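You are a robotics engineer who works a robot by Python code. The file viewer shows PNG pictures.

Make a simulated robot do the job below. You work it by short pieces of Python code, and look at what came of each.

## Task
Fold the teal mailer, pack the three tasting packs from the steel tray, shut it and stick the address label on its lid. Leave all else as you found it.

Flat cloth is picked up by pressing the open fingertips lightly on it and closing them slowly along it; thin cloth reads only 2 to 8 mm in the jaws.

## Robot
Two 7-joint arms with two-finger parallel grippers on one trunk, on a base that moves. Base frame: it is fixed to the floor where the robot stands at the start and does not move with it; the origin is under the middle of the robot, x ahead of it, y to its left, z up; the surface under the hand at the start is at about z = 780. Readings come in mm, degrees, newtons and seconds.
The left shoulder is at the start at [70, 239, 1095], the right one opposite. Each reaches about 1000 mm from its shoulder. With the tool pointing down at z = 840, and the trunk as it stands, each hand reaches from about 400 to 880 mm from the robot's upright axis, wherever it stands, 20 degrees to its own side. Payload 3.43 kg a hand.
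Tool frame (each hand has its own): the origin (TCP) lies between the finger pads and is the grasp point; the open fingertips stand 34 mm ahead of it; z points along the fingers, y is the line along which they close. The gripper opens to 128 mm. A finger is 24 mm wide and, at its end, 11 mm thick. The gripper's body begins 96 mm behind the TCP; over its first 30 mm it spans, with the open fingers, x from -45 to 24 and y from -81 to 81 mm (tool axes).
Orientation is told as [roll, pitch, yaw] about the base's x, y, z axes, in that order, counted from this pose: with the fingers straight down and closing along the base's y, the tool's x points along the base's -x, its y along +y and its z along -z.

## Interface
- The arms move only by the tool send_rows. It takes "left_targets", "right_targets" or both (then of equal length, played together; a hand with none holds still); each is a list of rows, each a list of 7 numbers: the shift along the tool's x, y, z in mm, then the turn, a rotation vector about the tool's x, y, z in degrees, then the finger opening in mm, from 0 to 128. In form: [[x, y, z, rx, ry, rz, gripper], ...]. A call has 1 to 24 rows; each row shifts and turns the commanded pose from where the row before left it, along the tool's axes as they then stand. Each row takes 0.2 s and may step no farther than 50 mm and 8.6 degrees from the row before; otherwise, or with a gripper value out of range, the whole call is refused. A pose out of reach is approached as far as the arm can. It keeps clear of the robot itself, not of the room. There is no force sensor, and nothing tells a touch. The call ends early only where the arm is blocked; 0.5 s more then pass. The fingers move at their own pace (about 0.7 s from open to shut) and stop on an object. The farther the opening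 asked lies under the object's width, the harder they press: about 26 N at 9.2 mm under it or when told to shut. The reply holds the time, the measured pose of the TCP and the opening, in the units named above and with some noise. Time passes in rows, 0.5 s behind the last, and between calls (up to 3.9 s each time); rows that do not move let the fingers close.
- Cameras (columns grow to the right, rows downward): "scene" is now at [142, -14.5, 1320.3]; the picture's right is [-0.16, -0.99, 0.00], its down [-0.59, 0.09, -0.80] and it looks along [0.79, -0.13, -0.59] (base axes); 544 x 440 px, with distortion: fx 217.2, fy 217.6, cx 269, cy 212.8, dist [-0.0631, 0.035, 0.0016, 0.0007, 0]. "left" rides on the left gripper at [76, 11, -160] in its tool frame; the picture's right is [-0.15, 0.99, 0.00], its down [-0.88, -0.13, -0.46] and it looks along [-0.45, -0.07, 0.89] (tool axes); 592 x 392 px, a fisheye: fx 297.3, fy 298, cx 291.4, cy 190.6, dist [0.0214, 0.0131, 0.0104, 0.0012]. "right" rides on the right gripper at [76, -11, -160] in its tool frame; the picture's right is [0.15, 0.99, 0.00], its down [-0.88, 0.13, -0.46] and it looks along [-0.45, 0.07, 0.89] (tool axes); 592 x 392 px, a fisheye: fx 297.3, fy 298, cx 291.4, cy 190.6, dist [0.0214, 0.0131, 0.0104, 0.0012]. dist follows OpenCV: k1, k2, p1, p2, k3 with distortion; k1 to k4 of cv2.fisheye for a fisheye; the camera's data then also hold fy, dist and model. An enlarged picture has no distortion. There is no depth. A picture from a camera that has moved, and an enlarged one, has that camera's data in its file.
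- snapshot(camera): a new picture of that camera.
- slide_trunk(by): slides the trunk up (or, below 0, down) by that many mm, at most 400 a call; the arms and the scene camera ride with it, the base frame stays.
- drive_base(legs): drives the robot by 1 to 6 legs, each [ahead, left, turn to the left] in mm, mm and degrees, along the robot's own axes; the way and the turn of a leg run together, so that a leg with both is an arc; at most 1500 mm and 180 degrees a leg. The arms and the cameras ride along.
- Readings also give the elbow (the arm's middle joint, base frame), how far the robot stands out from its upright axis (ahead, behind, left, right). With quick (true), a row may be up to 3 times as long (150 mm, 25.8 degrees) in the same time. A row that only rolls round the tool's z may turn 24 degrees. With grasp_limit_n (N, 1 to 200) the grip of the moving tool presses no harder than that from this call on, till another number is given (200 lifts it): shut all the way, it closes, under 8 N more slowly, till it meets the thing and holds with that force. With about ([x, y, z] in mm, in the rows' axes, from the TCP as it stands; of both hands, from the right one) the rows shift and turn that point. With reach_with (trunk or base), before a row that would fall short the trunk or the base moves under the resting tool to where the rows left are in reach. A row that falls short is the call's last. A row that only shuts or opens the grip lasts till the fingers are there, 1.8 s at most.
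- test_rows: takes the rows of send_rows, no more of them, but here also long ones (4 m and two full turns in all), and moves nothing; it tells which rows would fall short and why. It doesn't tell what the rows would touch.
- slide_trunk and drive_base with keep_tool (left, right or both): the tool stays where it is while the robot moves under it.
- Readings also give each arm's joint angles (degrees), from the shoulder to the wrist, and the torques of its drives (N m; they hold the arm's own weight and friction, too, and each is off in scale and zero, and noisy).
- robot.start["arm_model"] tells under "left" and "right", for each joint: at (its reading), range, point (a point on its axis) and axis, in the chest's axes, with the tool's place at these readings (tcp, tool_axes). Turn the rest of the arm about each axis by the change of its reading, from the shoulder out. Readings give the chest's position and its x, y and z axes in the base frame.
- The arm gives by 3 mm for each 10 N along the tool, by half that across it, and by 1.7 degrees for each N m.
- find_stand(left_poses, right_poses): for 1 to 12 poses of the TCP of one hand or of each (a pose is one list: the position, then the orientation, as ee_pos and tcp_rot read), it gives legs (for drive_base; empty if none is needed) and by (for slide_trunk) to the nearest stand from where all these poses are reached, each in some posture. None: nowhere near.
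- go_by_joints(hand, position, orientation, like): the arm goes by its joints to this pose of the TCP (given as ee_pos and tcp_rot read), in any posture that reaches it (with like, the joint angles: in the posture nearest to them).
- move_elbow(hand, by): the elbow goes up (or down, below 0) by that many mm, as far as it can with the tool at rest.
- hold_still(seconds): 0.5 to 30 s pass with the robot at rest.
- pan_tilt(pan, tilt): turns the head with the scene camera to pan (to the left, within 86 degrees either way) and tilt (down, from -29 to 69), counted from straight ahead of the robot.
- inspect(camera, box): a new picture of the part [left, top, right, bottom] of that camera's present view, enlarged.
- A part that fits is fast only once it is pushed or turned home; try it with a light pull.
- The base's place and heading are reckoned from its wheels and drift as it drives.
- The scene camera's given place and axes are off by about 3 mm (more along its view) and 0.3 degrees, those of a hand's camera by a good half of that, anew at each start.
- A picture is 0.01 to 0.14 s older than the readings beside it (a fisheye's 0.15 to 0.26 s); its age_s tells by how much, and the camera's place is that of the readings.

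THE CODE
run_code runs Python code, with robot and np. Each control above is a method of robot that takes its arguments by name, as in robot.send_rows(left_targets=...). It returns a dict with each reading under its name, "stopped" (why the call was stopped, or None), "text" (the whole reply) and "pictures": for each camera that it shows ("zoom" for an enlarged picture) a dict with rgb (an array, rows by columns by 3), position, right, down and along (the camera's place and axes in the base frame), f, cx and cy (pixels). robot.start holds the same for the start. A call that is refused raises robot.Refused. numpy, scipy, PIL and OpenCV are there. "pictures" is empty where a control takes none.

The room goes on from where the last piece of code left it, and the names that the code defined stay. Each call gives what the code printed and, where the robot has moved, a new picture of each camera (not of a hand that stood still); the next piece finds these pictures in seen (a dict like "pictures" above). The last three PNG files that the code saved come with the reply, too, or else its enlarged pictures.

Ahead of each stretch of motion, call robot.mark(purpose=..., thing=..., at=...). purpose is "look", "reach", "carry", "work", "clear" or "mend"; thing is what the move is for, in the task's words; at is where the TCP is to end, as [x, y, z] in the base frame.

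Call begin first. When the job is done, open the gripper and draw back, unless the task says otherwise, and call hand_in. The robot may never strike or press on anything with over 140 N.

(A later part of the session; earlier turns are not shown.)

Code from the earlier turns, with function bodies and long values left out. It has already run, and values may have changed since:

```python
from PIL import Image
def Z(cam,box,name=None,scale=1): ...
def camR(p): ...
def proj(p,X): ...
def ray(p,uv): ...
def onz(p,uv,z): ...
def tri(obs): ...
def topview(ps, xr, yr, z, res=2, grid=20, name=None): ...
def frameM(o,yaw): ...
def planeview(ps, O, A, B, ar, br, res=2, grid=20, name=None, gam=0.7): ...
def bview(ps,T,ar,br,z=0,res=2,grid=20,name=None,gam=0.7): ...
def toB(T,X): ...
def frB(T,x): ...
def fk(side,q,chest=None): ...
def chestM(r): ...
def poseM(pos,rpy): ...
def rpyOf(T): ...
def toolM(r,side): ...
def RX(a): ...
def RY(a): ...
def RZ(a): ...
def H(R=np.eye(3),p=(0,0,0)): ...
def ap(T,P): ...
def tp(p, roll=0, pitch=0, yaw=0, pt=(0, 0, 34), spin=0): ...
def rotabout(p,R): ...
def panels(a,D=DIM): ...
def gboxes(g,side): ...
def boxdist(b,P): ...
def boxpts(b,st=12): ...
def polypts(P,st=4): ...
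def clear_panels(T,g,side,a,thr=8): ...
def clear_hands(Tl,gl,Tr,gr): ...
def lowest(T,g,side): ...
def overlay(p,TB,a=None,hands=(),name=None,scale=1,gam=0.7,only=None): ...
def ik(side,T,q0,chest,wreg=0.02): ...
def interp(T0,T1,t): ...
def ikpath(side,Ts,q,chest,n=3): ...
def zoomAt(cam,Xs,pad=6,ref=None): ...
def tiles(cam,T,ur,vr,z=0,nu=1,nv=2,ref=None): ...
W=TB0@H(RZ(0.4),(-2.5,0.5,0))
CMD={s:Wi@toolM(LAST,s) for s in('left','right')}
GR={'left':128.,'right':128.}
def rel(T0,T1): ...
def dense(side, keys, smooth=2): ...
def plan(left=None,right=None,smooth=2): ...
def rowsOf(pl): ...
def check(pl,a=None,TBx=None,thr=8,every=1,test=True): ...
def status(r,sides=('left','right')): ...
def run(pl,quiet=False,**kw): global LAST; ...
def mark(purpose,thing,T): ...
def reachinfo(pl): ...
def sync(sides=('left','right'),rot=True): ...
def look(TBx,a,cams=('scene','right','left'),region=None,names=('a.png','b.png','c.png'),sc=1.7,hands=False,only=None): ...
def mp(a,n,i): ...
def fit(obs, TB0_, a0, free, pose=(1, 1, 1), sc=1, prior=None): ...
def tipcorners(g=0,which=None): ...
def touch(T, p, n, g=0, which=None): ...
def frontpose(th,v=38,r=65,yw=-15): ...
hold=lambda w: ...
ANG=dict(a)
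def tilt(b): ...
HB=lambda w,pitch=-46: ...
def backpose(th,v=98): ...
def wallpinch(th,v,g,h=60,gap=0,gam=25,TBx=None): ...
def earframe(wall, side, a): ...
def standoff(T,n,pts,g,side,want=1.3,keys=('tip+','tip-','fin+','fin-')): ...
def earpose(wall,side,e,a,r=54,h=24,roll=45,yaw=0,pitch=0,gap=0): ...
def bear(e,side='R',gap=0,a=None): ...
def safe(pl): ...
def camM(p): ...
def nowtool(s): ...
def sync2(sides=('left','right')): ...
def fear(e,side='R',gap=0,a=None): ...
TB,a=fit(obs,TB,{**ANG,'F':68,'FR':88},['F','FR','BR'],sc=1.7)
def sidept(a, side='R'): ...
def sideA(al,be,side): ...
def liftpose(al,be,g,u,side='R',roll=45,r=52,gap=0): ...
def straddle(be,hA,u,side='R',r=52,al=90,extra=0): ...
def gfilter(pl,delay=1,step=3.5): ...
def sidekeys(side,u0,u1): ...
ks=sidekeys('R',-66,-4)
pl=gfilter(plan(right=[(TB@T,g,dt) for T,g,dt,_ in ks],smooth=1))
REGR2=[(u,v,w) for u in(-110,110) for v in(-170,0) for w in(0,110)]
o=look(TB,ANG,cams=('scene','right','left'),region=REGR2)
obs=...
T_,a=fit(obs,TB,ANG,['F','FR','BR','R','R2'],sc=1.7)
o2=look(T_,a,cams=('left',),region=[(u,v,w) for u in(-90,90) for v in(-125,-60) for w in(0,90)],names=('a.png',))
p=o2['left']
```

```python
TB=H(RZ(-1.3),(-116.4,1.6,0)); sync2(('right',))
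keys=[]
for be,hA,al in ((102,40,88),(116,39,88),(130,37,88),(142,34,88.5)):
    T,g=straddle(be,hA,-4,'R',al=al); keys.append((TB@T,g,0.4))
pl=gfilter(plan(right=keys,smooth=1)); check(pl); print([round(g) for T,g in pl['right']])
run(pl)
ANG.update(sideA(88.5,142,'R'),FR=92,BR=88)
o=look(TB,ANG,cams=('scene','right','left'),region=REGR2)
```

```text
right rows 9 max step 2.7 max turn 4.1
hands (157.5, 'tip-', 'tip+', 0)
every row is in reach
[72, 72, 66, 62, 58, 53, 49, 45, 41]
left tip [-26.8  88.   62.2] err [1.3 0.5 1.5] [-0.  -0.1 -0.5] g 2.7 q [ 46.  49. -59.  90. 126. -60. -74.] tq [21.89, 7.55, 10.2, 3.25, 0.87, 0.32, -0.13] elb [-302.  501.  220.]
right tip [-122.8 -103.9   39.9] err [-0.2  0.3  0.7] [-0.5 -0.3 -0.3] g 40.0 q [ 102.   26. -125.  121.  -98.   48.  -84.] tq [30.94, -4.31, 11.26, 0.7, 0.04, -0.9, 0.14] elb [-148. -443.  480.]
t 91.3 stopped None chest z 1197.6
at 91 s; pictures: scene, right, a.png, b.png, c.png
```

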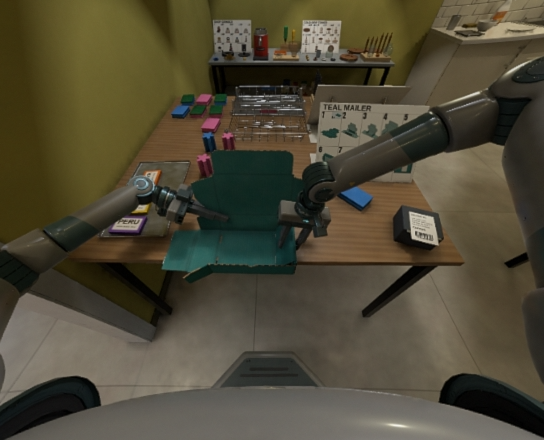

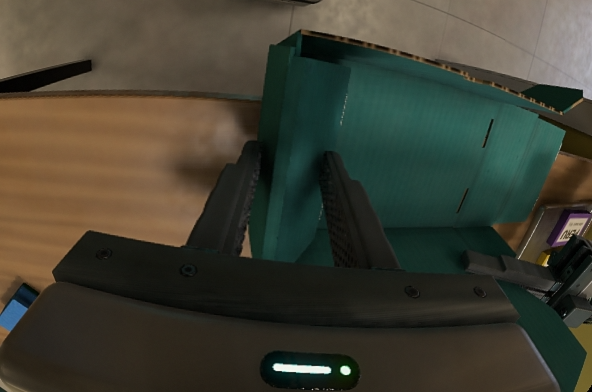

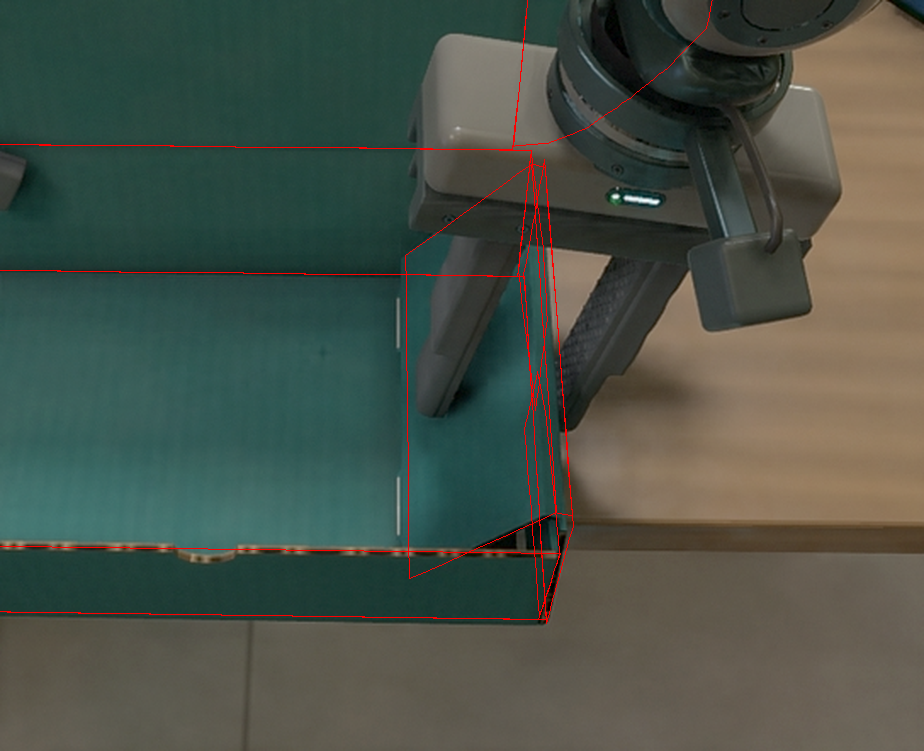

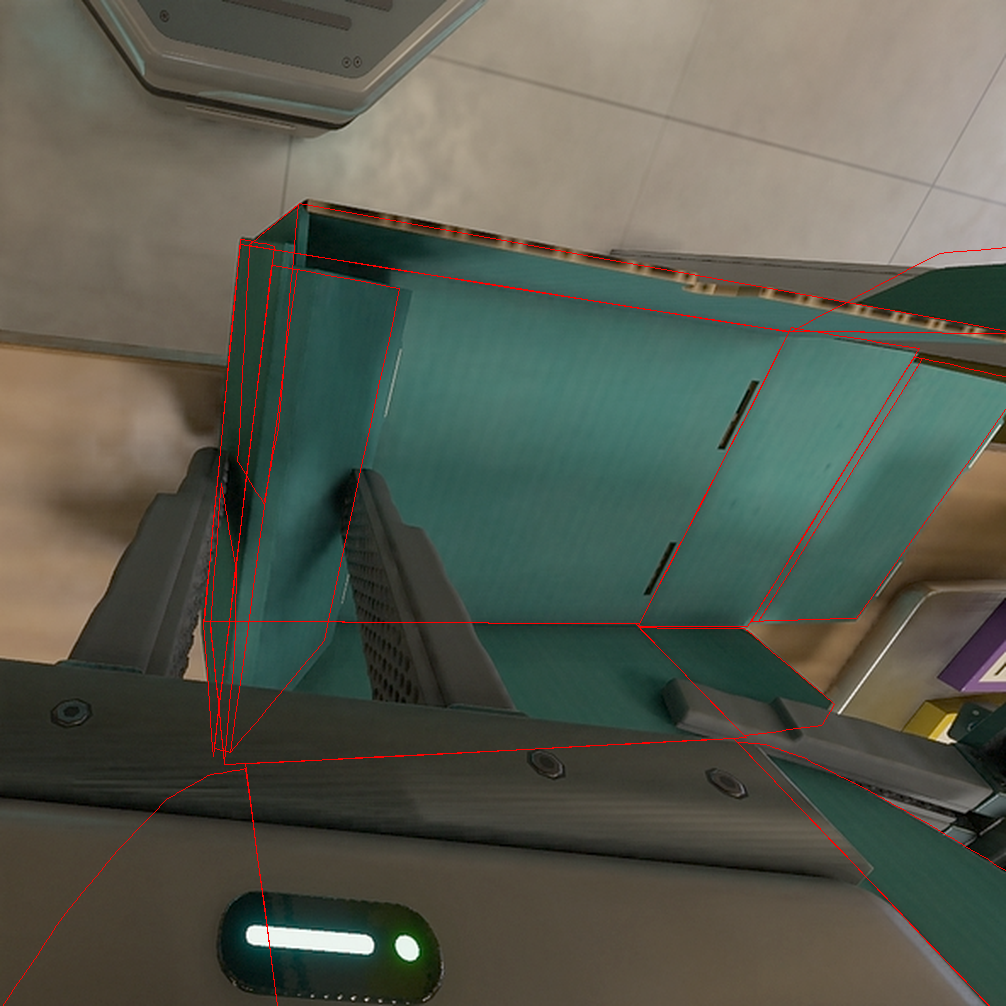

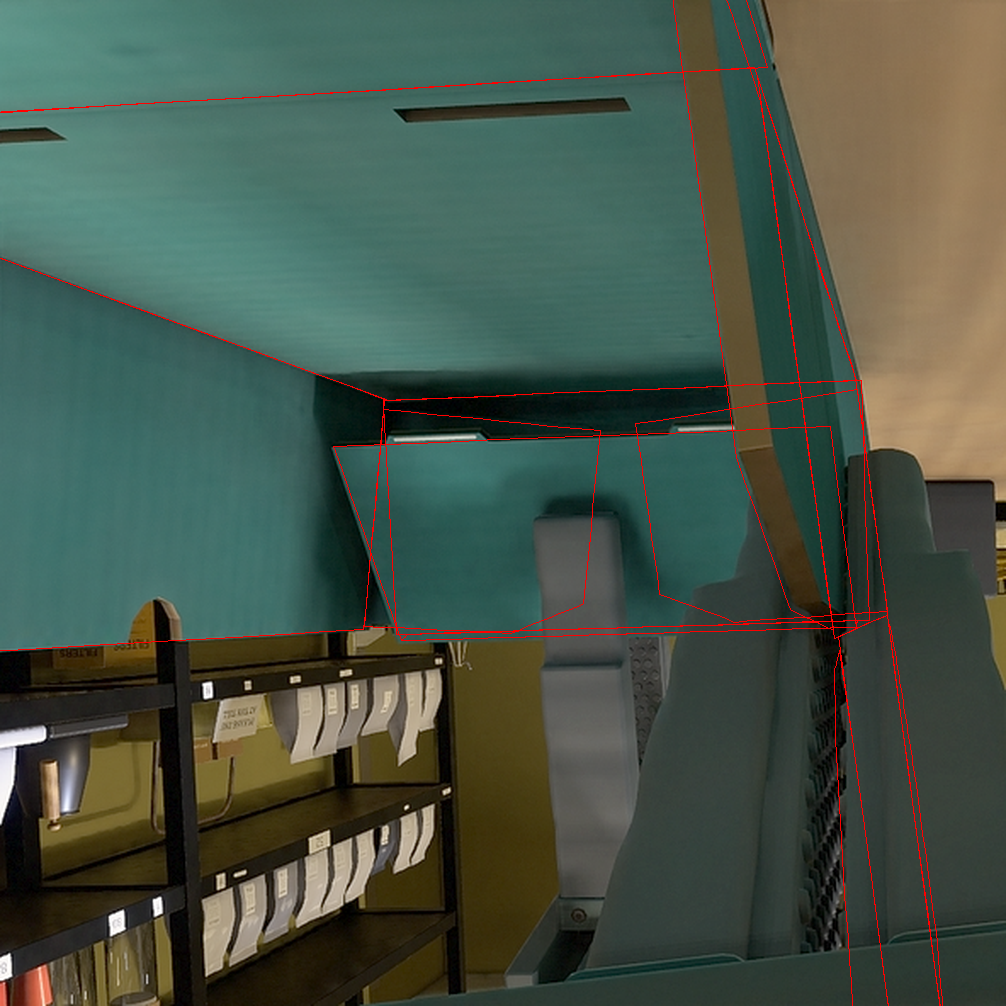

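```python
keys=[]
for be,hA,al in ((154,31,89),(165,28,89.5),(174,26,90),(180,25,90)):
    T,g=straddle(be,hA,-4,'R',al=al,r=53 if be<160 else 55); keys.append((TB@T,g,0.4))
keys+=[(None,0,0.2),(None,0,0.6)]
Lk=TB@rotabout((79.3,0,1.3),RY(-3.5))@np.linalg.inv(TB)@CMD['left']
pl=gfilter(plan(right=keys,left=[(Lk,0,0.8)],smooth=1)); print([round(g) for T,g in pl['right']])
run(pl)
ANG.update(sideA(90,180,'R'),FR=90,BR=90,B=87.5)
o=look(TB,ANG,cams=('scene','right','left'),region=REGR2)
```

```text
[41, 36, 32, 27, 23, 19, 14, 14, 9, 0, 0, 0, 0]
left tip [-29.6  91.8  62.9] err [1.9 4.2 1.9] [ 0.  -0.   0.1] g 2.8 q [ 44.  50. -58.  92. 125. -58. -76.] tq [21.84, 6.45, 11.67, 4.23, 1.49, 0.38, -0.26] elb [-313.  507.  217.]
right tip [-122.5 -117.8   28.3] err [ 0.4 -0.1  2.4] [ 1.5 -0.3 -0.2] g 10.4 q [ 104.   16. -127.  117.  -93.   58.  -82.] tq [31.15, -3.73, 11.96, -0.03, -0.55, -0.7, -0.08] elb [-131. -380.  495.]
t 94.5 stopped None chest z 1196.0
at 95 s; pictures: scene, right, left, a.png, b.png, c.png
```

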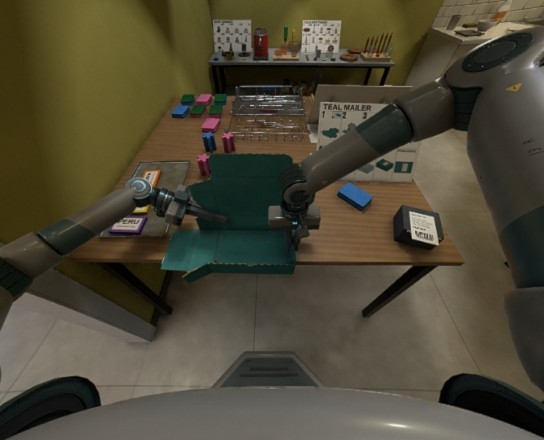

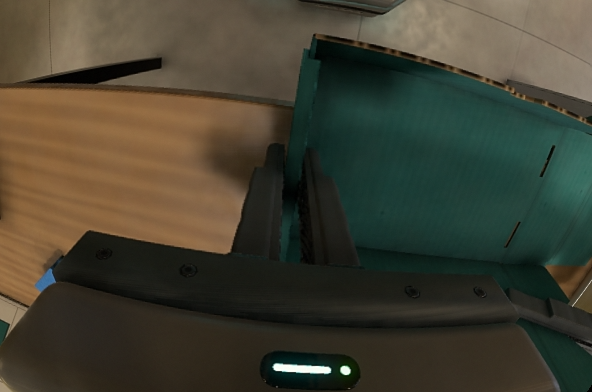

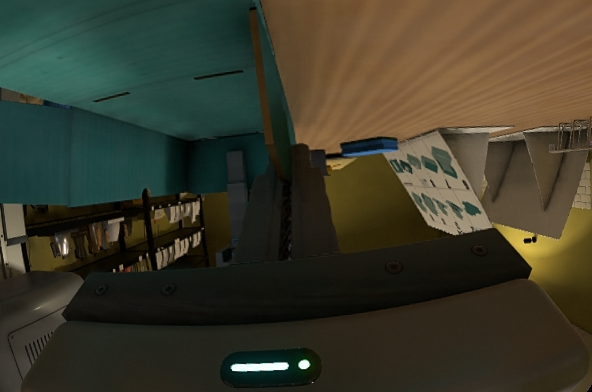

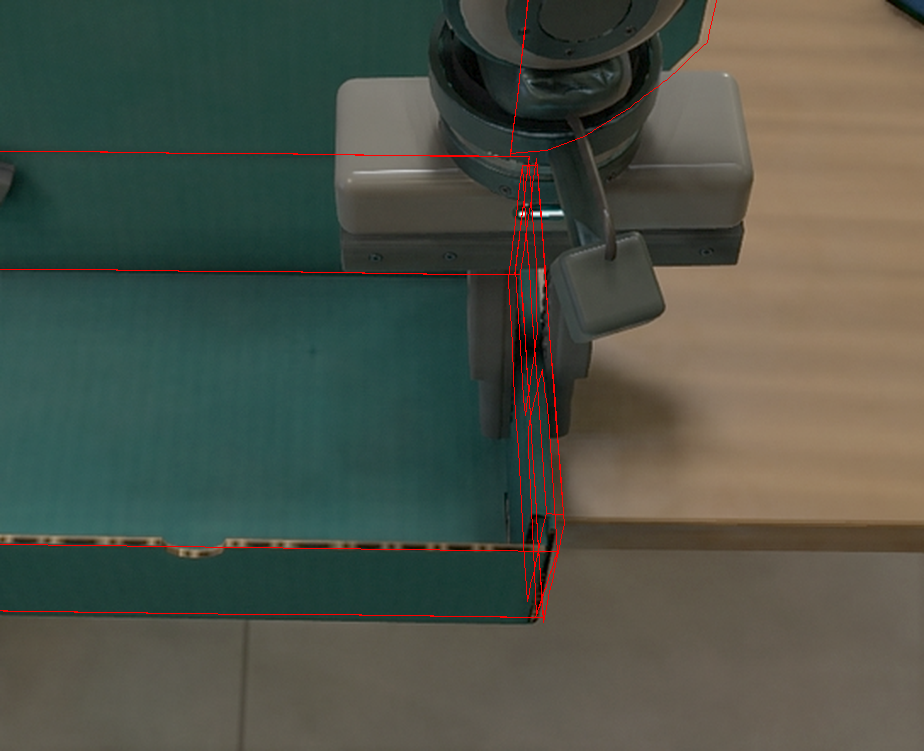

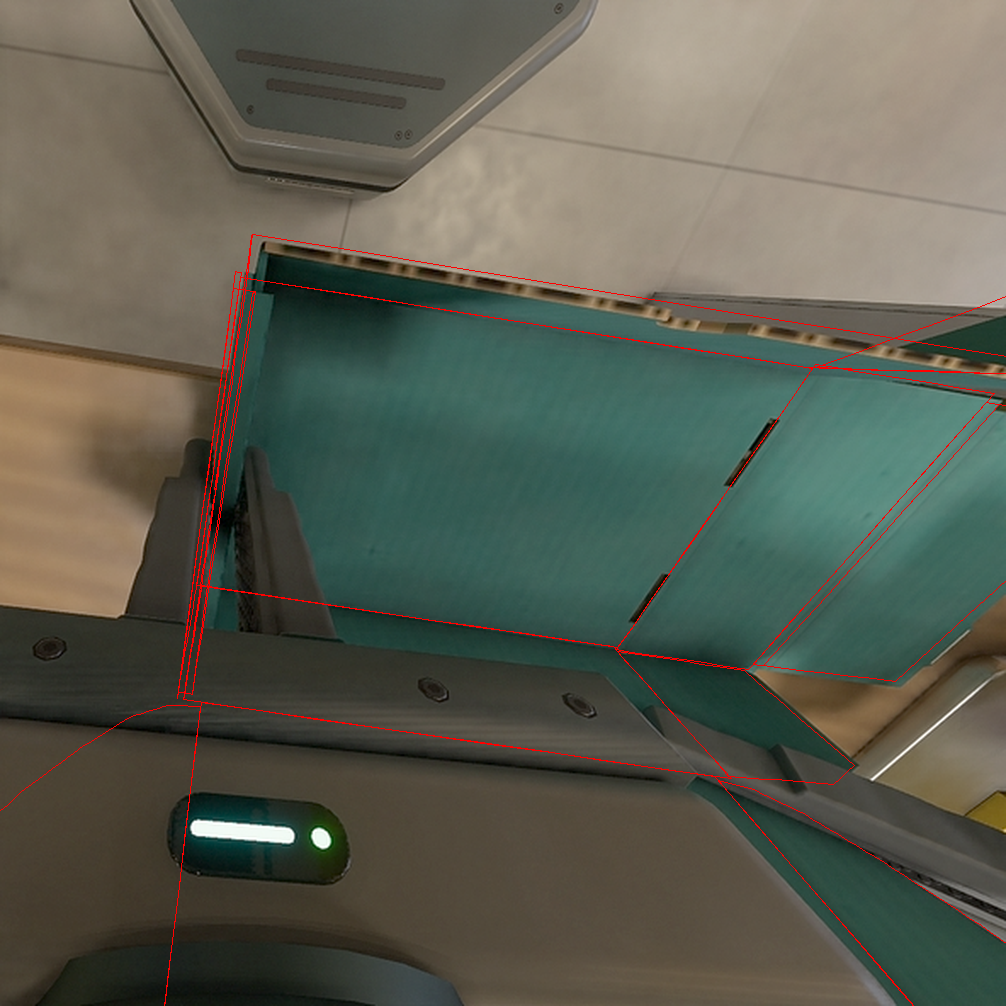

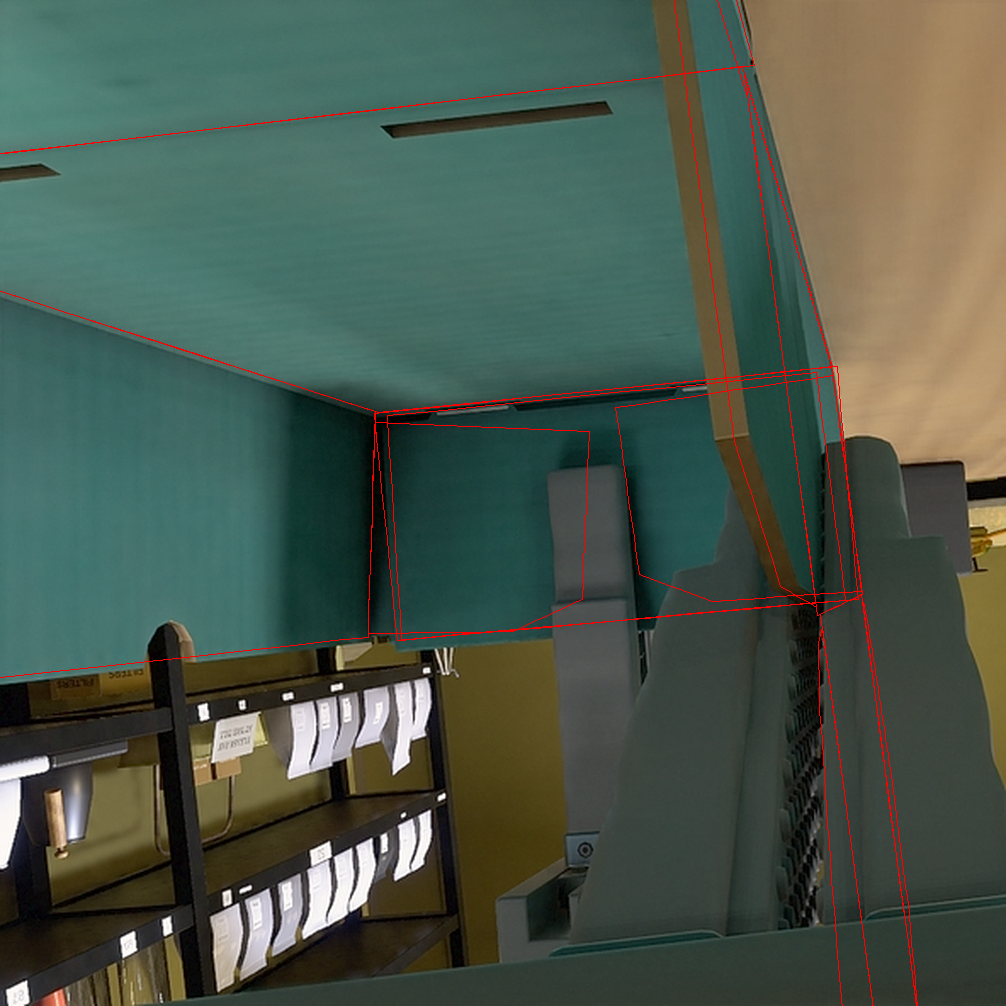

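```python
def zv(cam,pts,name,gam=0.5,size=1000,pad=3):
    ref=robot.snapshot(camera=cam)['pictures'][cam]
    p=zoomAt(cam,ap(W@TB,pts),pad=pad,ref=ref); im=Image.fromarray((255*(p['rgb']/255.)**gam).astype(np.uint8))
    s=size/im.width; im.resize((size,int(im.height*s)),Image.LANCZOS).save(name); return p
zv('left',[(-85,-118,-5),(20,-118,-5),(-85,-118,95),(20,-118,95)],'a.png',0.4)
zv('scene',[(-90,-130,0),(-90,-100,0),(-20,-100,0),(-20,-130,85),(-90,-130,85)],'b.png')
zv('right',[(-95,-130,85),(-95,-100,85),(-20,-100,0),(-20,-130,85),(-80,-100,0)],'c.png');
```

```text
at 95 s; pictures: a.png, b.png, c.png
```

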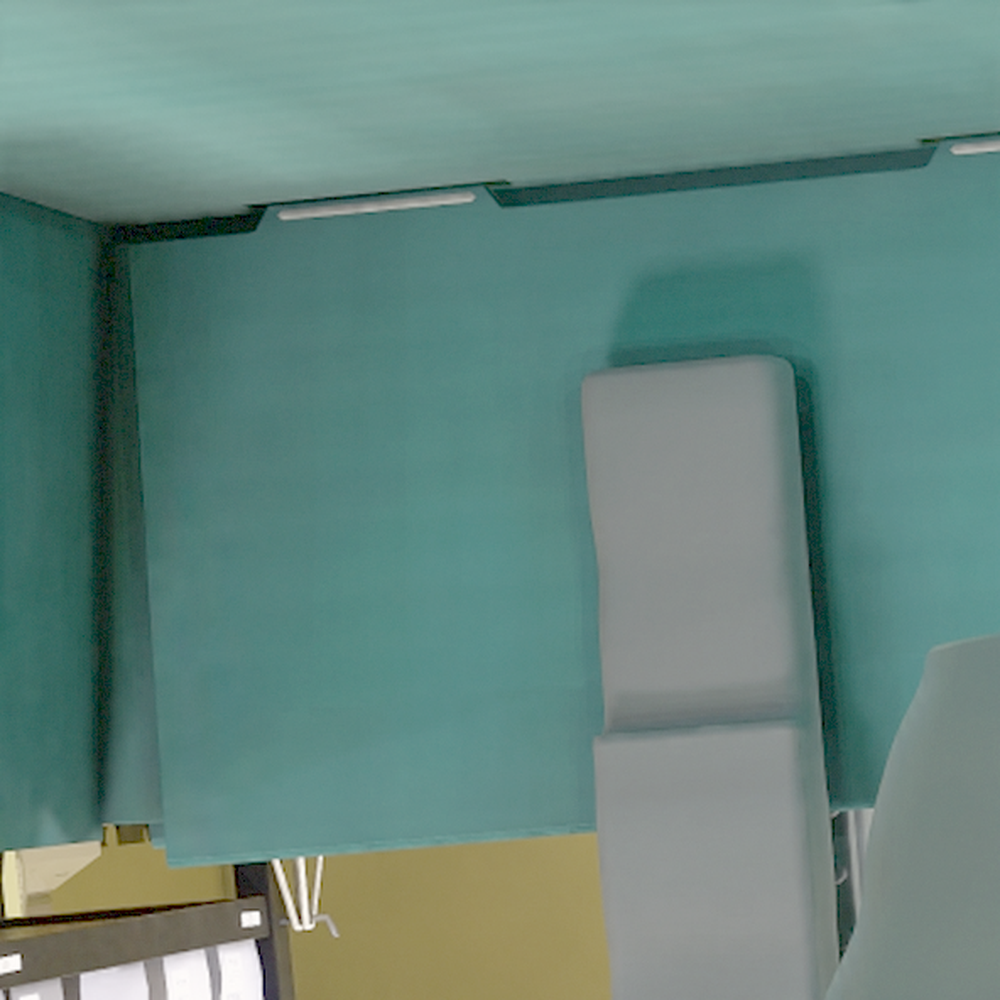

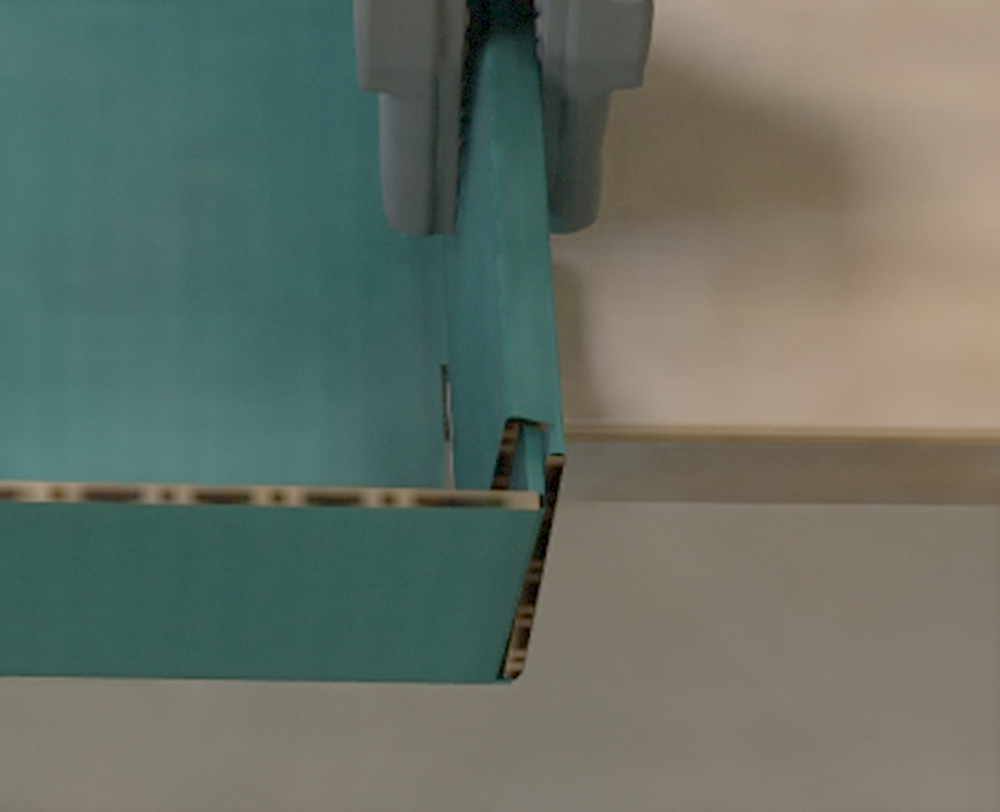

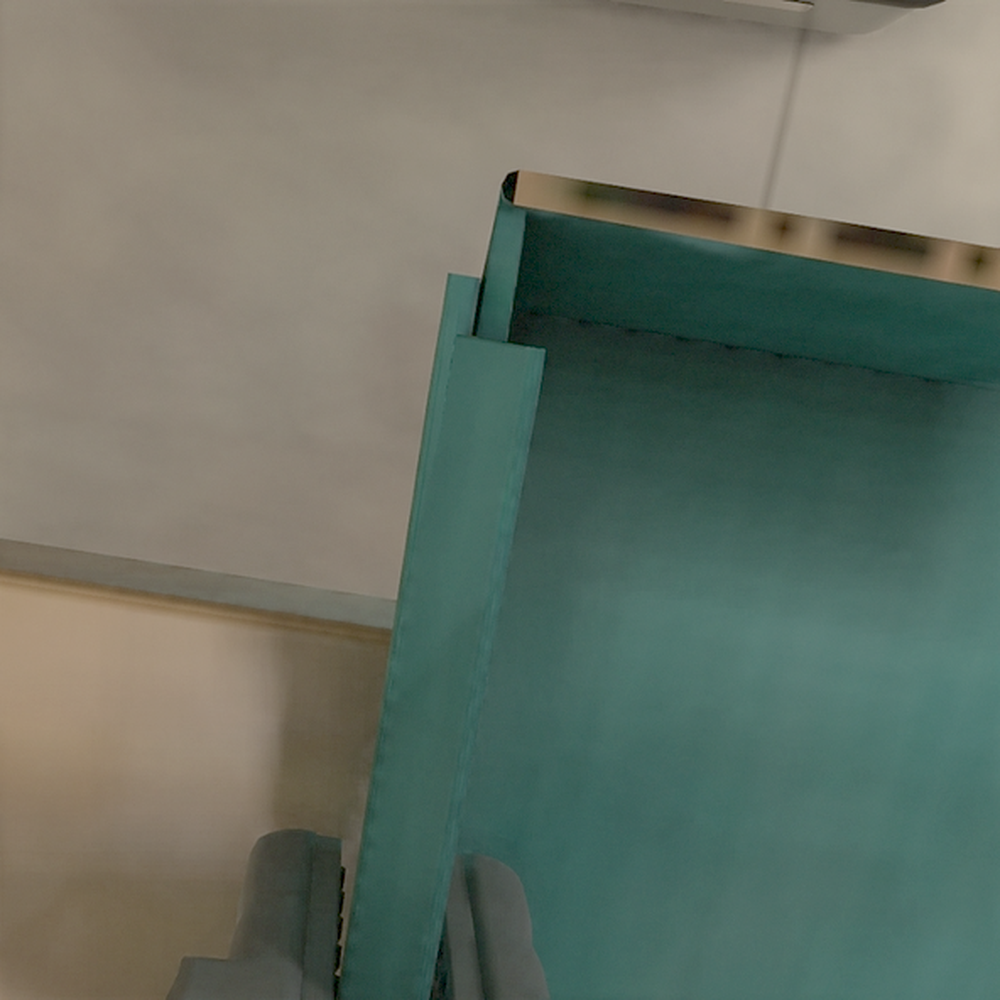

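```python
Tc=CMD['right'].copy(); Tc[2,3]-=10; Tc[1,3]-=2.5
pl=plan(right=[(Tc,0,0.8),(None,0,0.4)]); mark('work','teal mailer right inner wall: press its tabs home',Tc); run(pl)
zv('left',[(-85,-118,-5),(20,-118,-5),(-85,-118,95),(20,-118,95)],'a.png',0.4)
zv('scene',[(-90,-130,0),(-90,-100,0),(-20,-100,0),(-20,-130,85),(-90,-130,85)],'b.png');
```

```text
left tip [-30.1  92.2  62.7] err [1.3 4.6 1.7] [ 0.  -0.   0.2] g 2.8 q [ 44.  50. -58.  92. 125. -58. -76.] tq [22.79, 5.65, 11.43, 4.89, 1.19, 0.13, -0.23] elb [-314.  505.  214.]
right tip [-122.5 -117.3   28. ] err [ 0.3  2.8 12.2] [ 1.7 -0.5 -0.2] g 10.4 q [ 104.   16. -127.  117.  -93.   57.  -82.] tq [17.94, -5.27, 2.5, -1.03, -0.99, -0.79, -0.02] elb [-128. -379.  492.]
t 95.8 stopped None chest z 1195.5
at 96 s; pictures: scene, a.png, b.png
```

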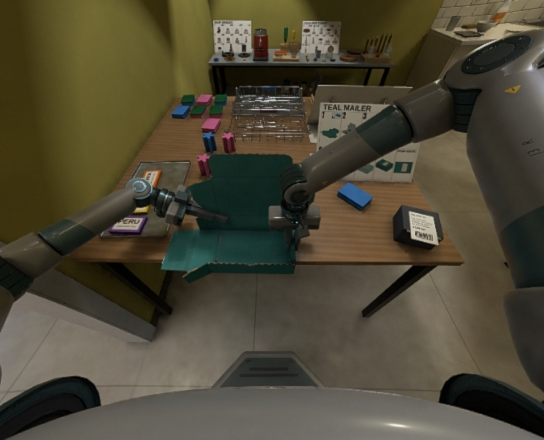

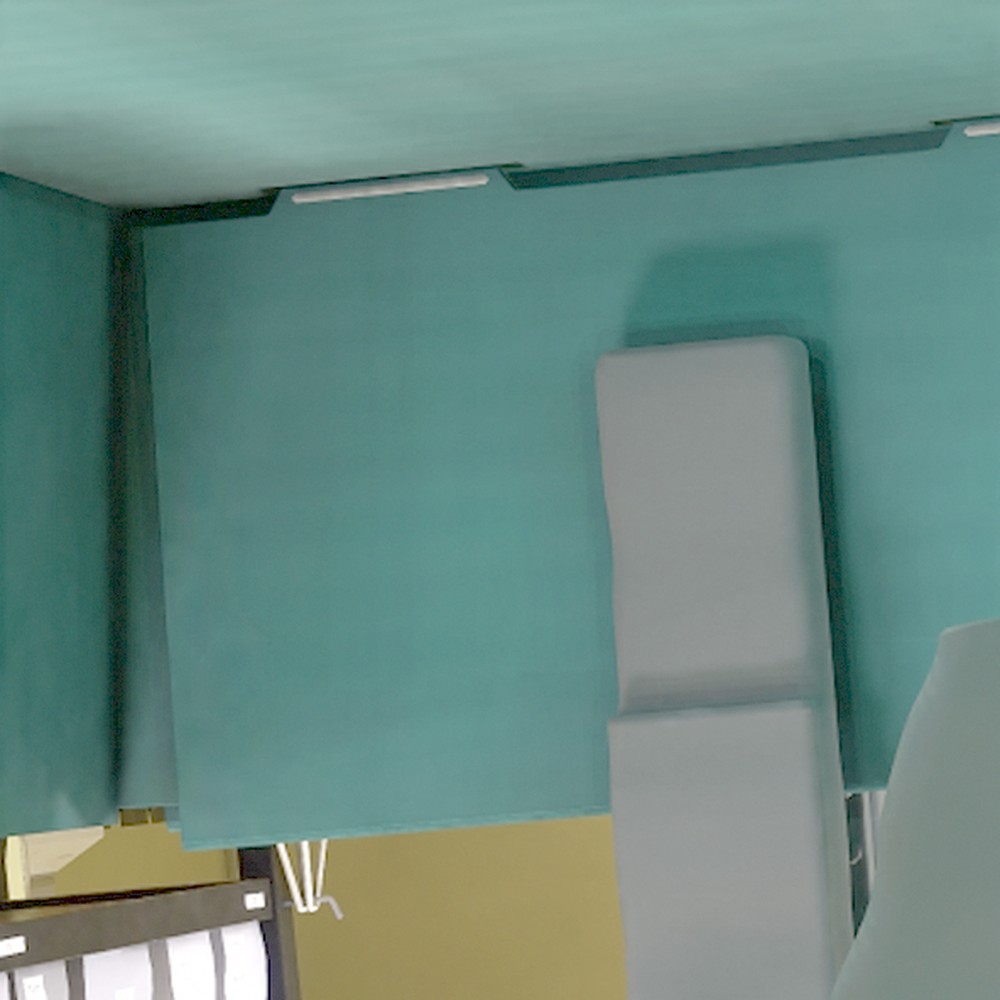

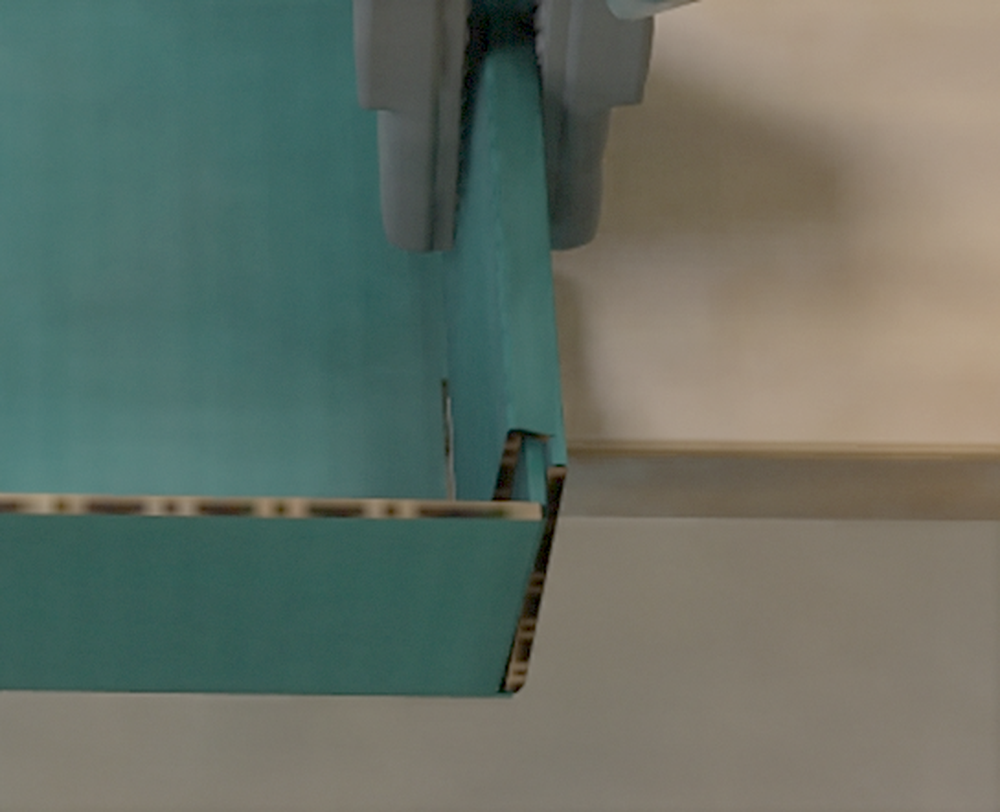

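```python
Tc=CMD['right'].copy(); Tc[2,3]-=4
pl=plan(right=[(None,0,0.4),(Tc,0,0.8),(None,0,0.4)]); run(pl,grasp_limit_n=13)
zv('left',[(-85,-118,-5),(20,-118,-5),(-85,-118,95),(20,-118,95)],'a.png',0.4)
zv('scene',[(-90,-130,0),(-90,-100,0),(-20,-100,0),(-20,-130,85),(-90,-130,85)],'b.png');
```

```text
left tip [-29.8  91.8  62.7] err [1.7 4.3 1.7] [-0.1  0.   0.1] g 2.8 q [ 44.  50. -58.  92. 125. -58. -76.] tq [22.04, 5.99, 10.53, 4.39, 1.25, 0.34, -0.07] elb [-314.  505.  214.]
right tip [-122.2 -118.1   17.9] err [0.8 2.2 6. ] [ 1.3 -0.2 -0.3] g 11.7 q [ 103.   16. -128.  116.  -94.   57.  -82.] tq [24.15, -5.04, 6.6, -0.4, -0.35, -0.67, 0.07] elb [-126. -376.  487.]
t 97.5 stopped None chest z 1194.8
at 98 s; pictures: scene, right, a.png, b.png
```

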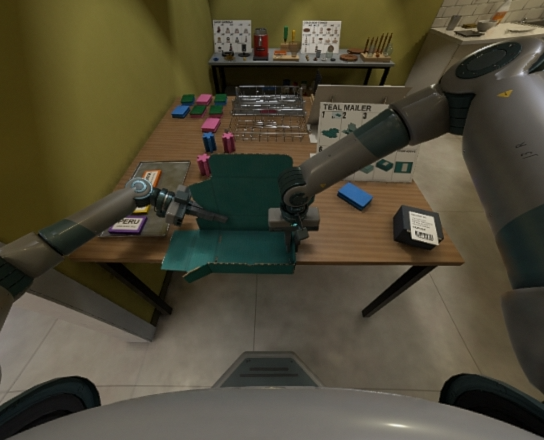

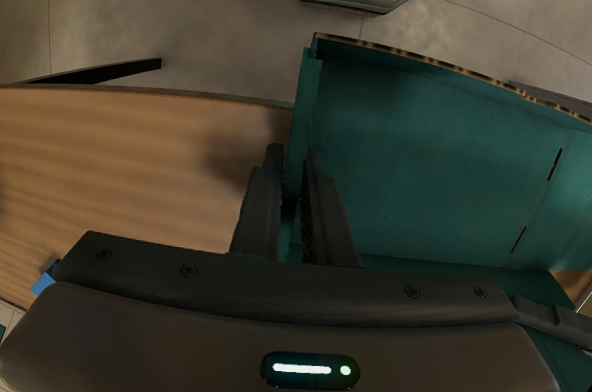

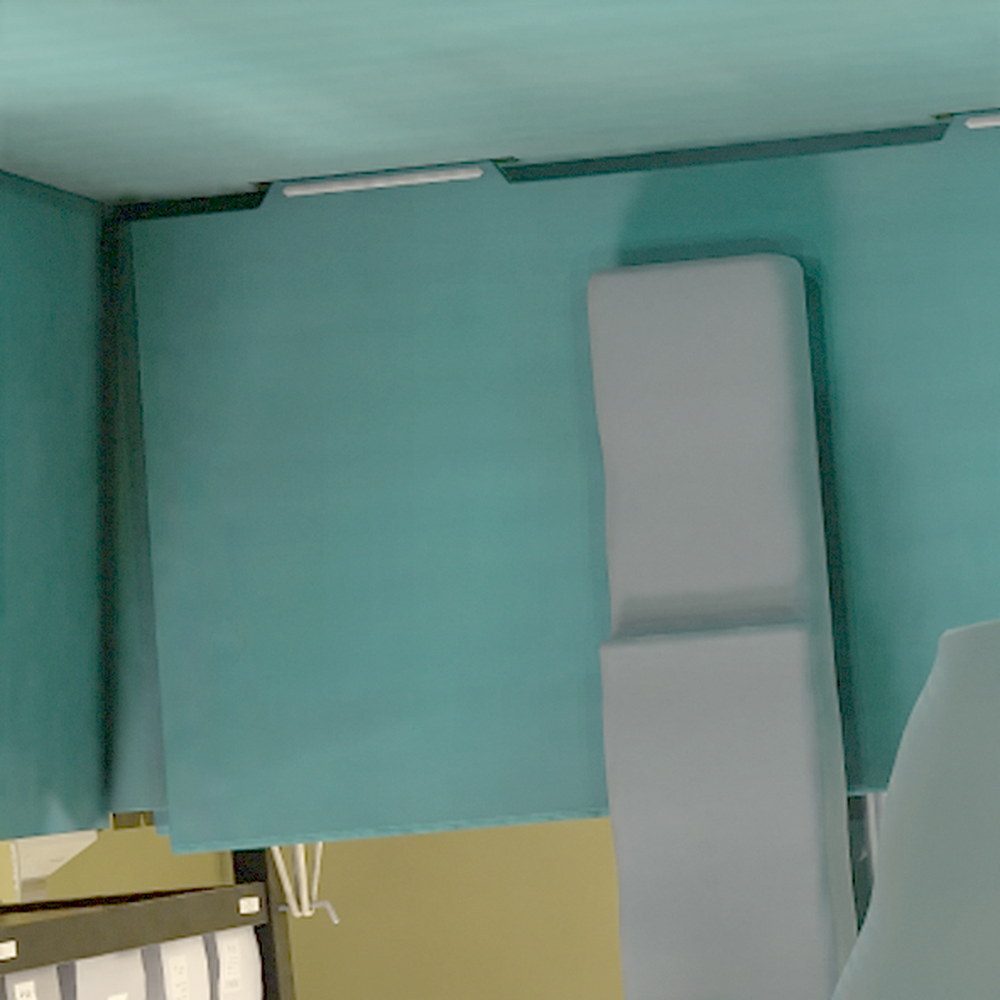

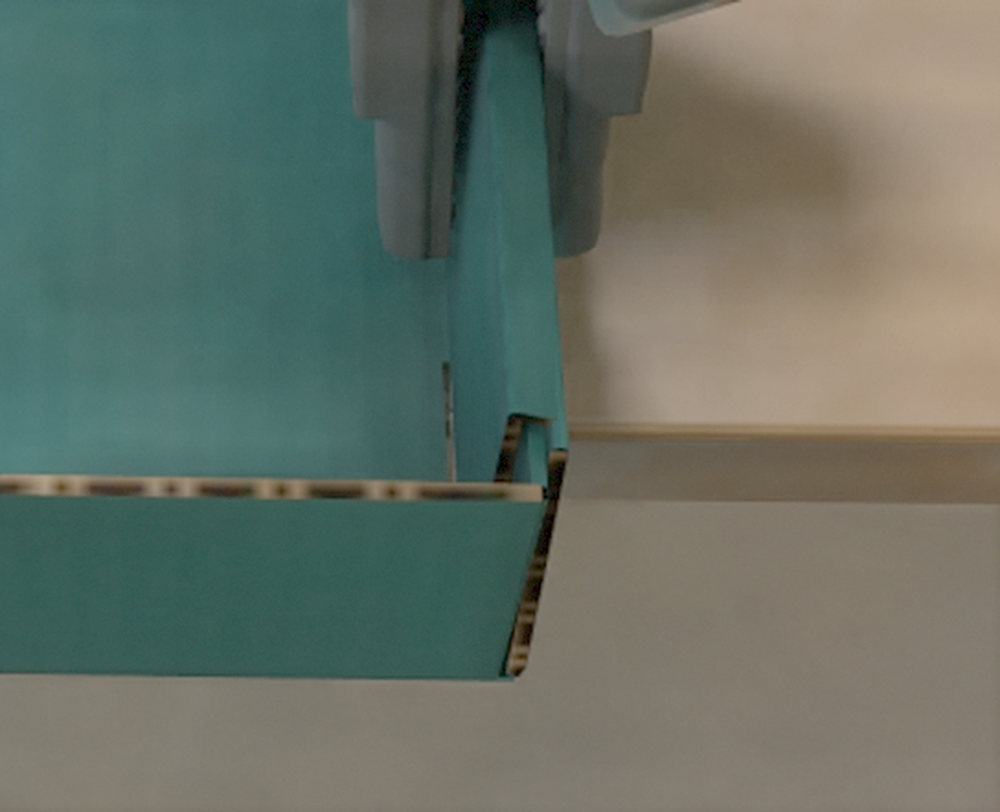

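```python
TB=H(RZ(-1.2),(-116.2,4.6,0))
M=nowtool('right'); print(ap(np.linalg.inv(TB)@M,(0,0,34)),rpyOf(M), (M[:3,3]-CMD['right'][:3,3]).round(1))
T=TB@tp((-4,-125+8.5-1,22))
pl=plan(right=[(interp(CMD['right'],T,0.5),17,0.2),(T,17,0.6),(None,17,0.2)]); pl['right']=[(T_,17) for T_,g in pl['right']]
run(pl,grasp_limit_n=200)
zv('left',[(-85,-118,-5),(20,-118,-5),(-85,-118,95),(20,-118,95)],'a.png',0.4)
zv('scene',[(-90,-130,0),(-90,-100,0),(-20,-100,0),(-20,-130,85),(-90,-130,85)],'b.png')
zv('right',[(-95,-130,85),(-95,-100,85),(0,-100,0),(20,-130,85),(-80,-100,0)],'c.png');
```

```text
[  -2.81859572 -122.83692744   19.46664483] [-3.36744079 -0.25768425 -1.6470584 ] [1.4 2.2 7.6]
left tip [-29.2  89.7  63.5] err [2.4 2.3 2.2] [-0.7 -0.1 -0. ] g 2.8 q [ 44.  50. -57.  92. 126. -58. -76.] tq [20.29, 8.21, 9.68, 2.88, 0.33, 0.16, -0.23] elb [-310.  505.  215.]
right tip [-123.6 -113.7   18.3] err [-1.  -0.6 -3.7] [-0.6 -0.1 -0.3] g 17.7 q [ 102.   18. -127.  117.  -95.   56.  -82.] tq [36.55, -2.95, 15.22, 0.41, -0.34, -1.07, -0.04] elb [-128. -390.  486.]
t 98.6 stopped None chest z 1196.2
at 99 s; pictures: scene, right, a.png, b.png, c.png
```

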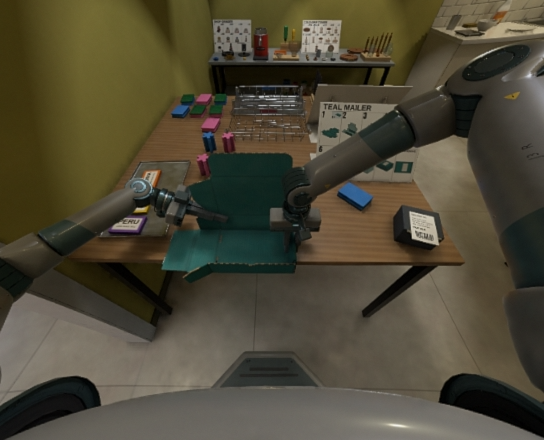

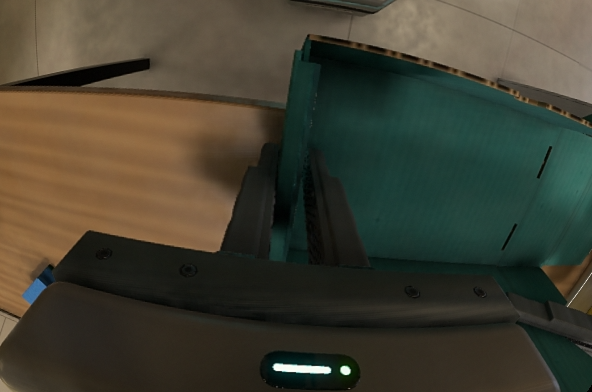

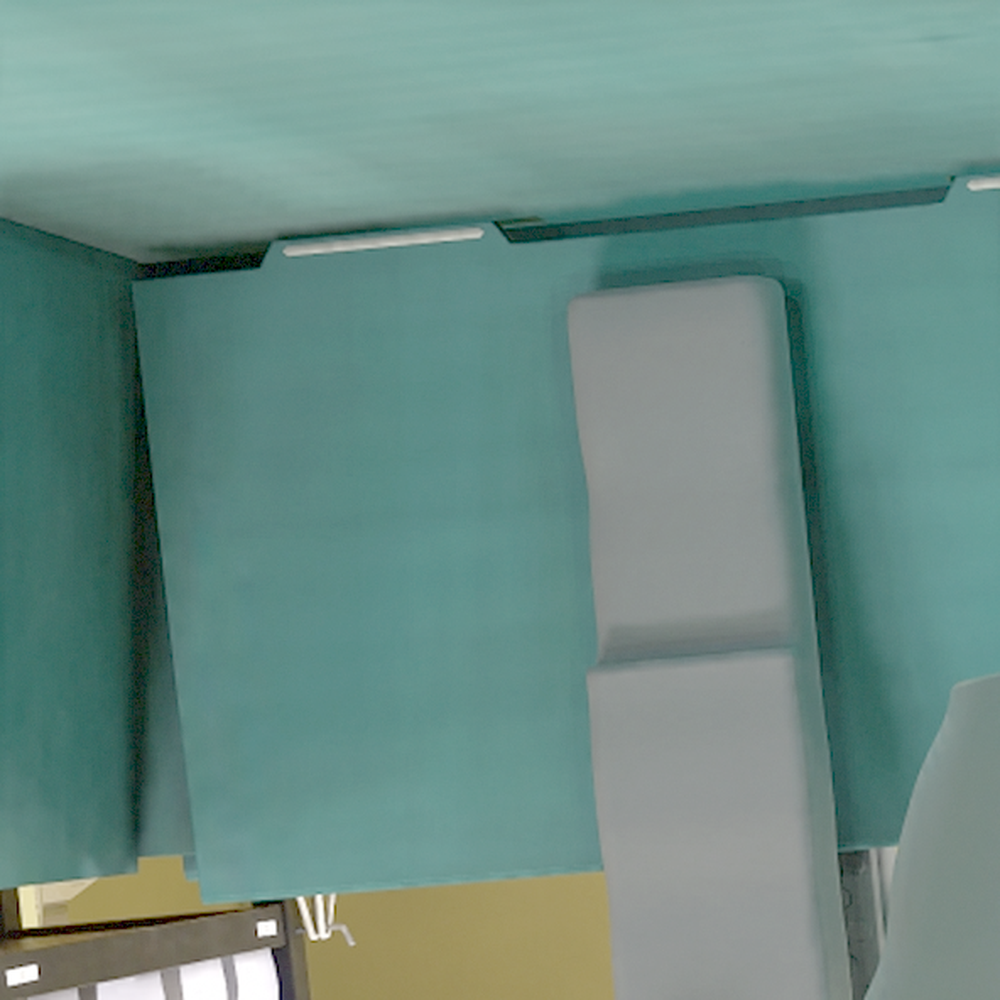

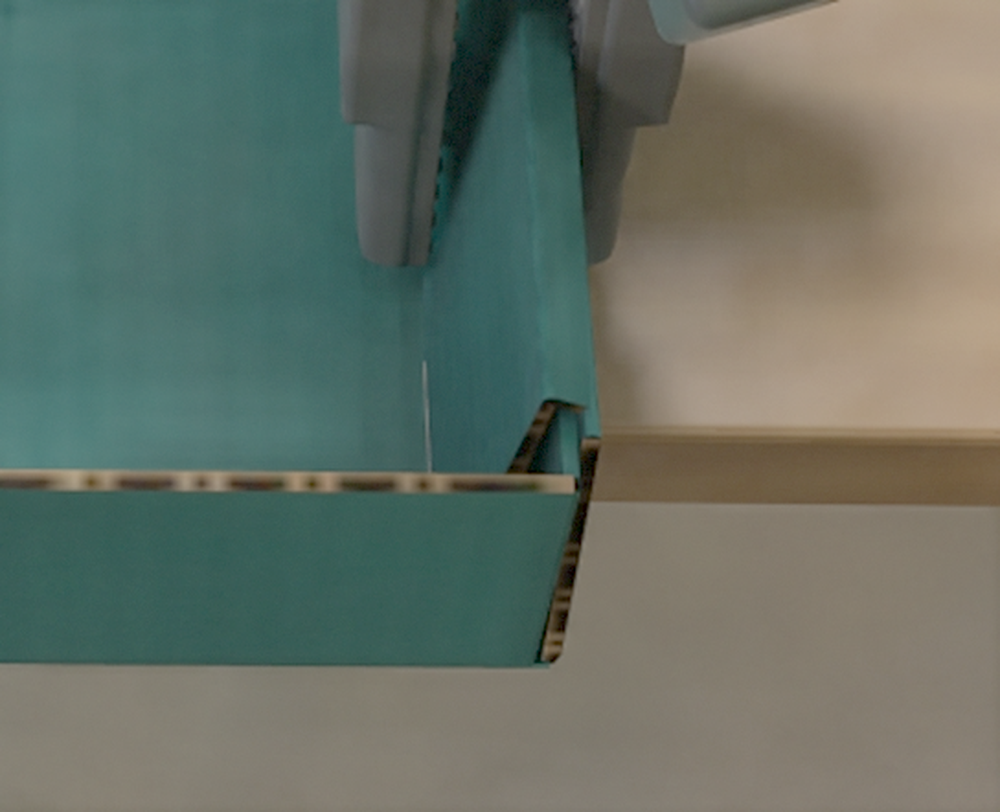

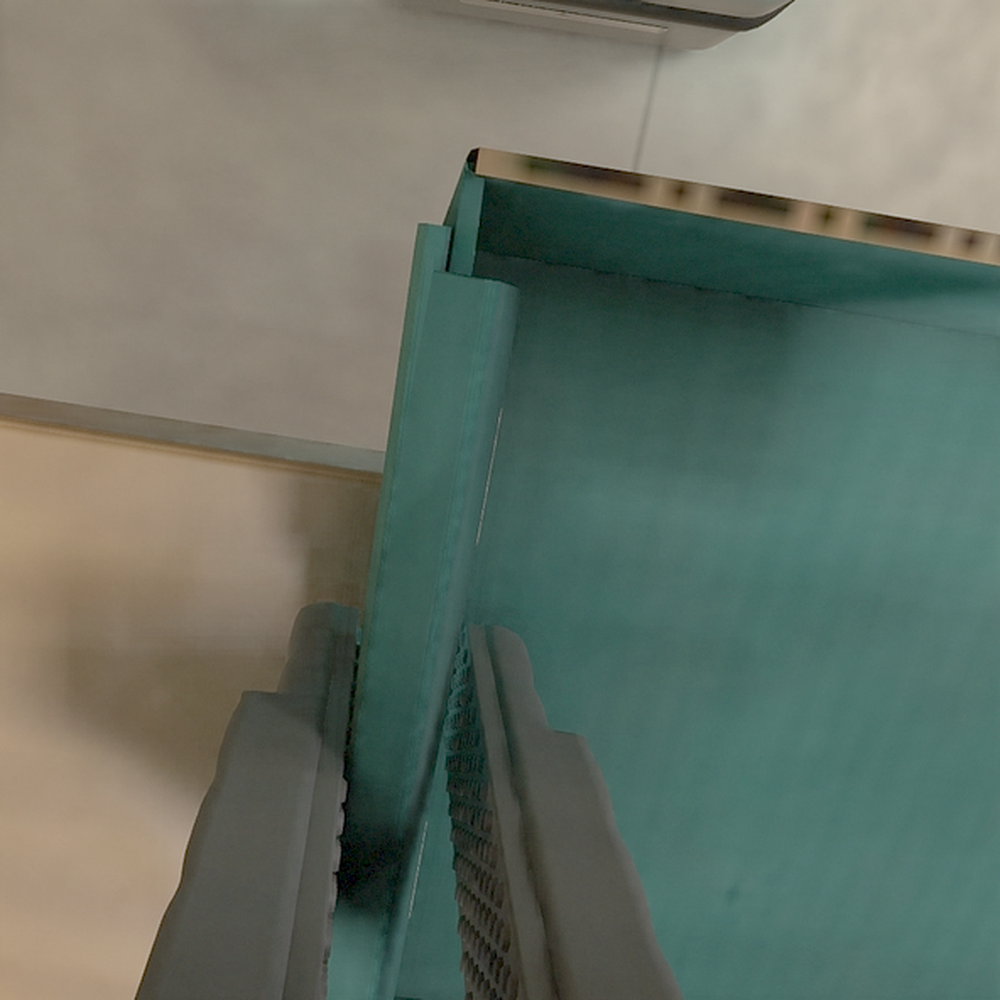

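```python
TB=H(RZ(-1.2),(-116,3.5,0))
def palmpose(side,wedge,g,tipu=58,pitch=-52,out=0):
    t=1 if side=='L' else -1
    T=tp((tipu,t*(124.9+out-g/2),20),0,pitch); T[2,3]+=wedge-ap(T,(24,0,-96))[2]; return T
Tp=palmpose('R',91,17); print(ap(Tp,(0,0,34)).round(1),ap(Tp,(24,0,-96)).round(1),clear_panels(Tp,17,'right',{**ANG,'F':84,'R2':84},12))
P0=np.linalg.inv(TB)@CMD['right']; t0=ap(P0,(0,0,34)); t1=ap(Tp,(0,0,34)); keys=[]
for f in np.linspace(0,1,6)[1:]: keys.append((TB@tp(t0+(t1-t0)*f,0,-52*f),17,0.4))
pl=plan(right=keys,smooth=1); reachinfo(pl); check(pl)
```

```text
[  58.  -116.4   29.9] [ -59.2 -116.4   91. ] {'FR': ('fin-', 4.4), 'BR': ('tip-', 4.4), 'R': ('tip-', 1.6), 'R1': ('fin-', 1.6), 'R2': ('tip+', 3.1)}
right shoulder-wrist 381.0 449.0
right rows 10 max step 4.4 max turn 5.2
hands (159.2, 'tip-', 'body', 0)
every row is in reach
at 99 s; pictures: scene
```

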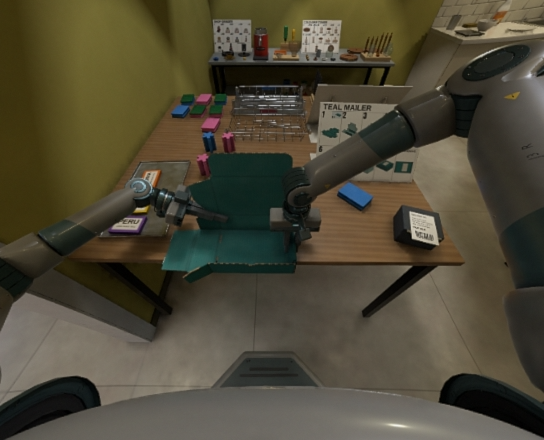

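```python
run(pl)
ANG.update(F=84)
o=look(TB,ANG,cams=('scene','left','right'),region=REGR2)
```

```text
left tip [-27.6  91.8  61.7] err [3.3 4.3 0.7] [-0.2 -0.4  1. ] g 2.7 q [ 44.  50. -57.  93. 125. -57. -75.] tq [20.61, 5.46, 10.11, 6.36, 1.06, -0.88, -0.15] elb [-313.  512.  216.]
right tip [ -61.4 -114.    32.5] err [-0.7 -0.3  3. ] [0.1 0.8 1. ] g 18.9 q [  91.   10. -136.  133. -159.   96.  -38.] tq [28.04, -5.43, 11.33, 1.1, -1.97, -0.77, 0.26] elb [-113. -338.  400.]
t 101.1 stopped None chest z 1193.1
at 101 s; pictures: scene, right, a.png, b.png, c.png
```

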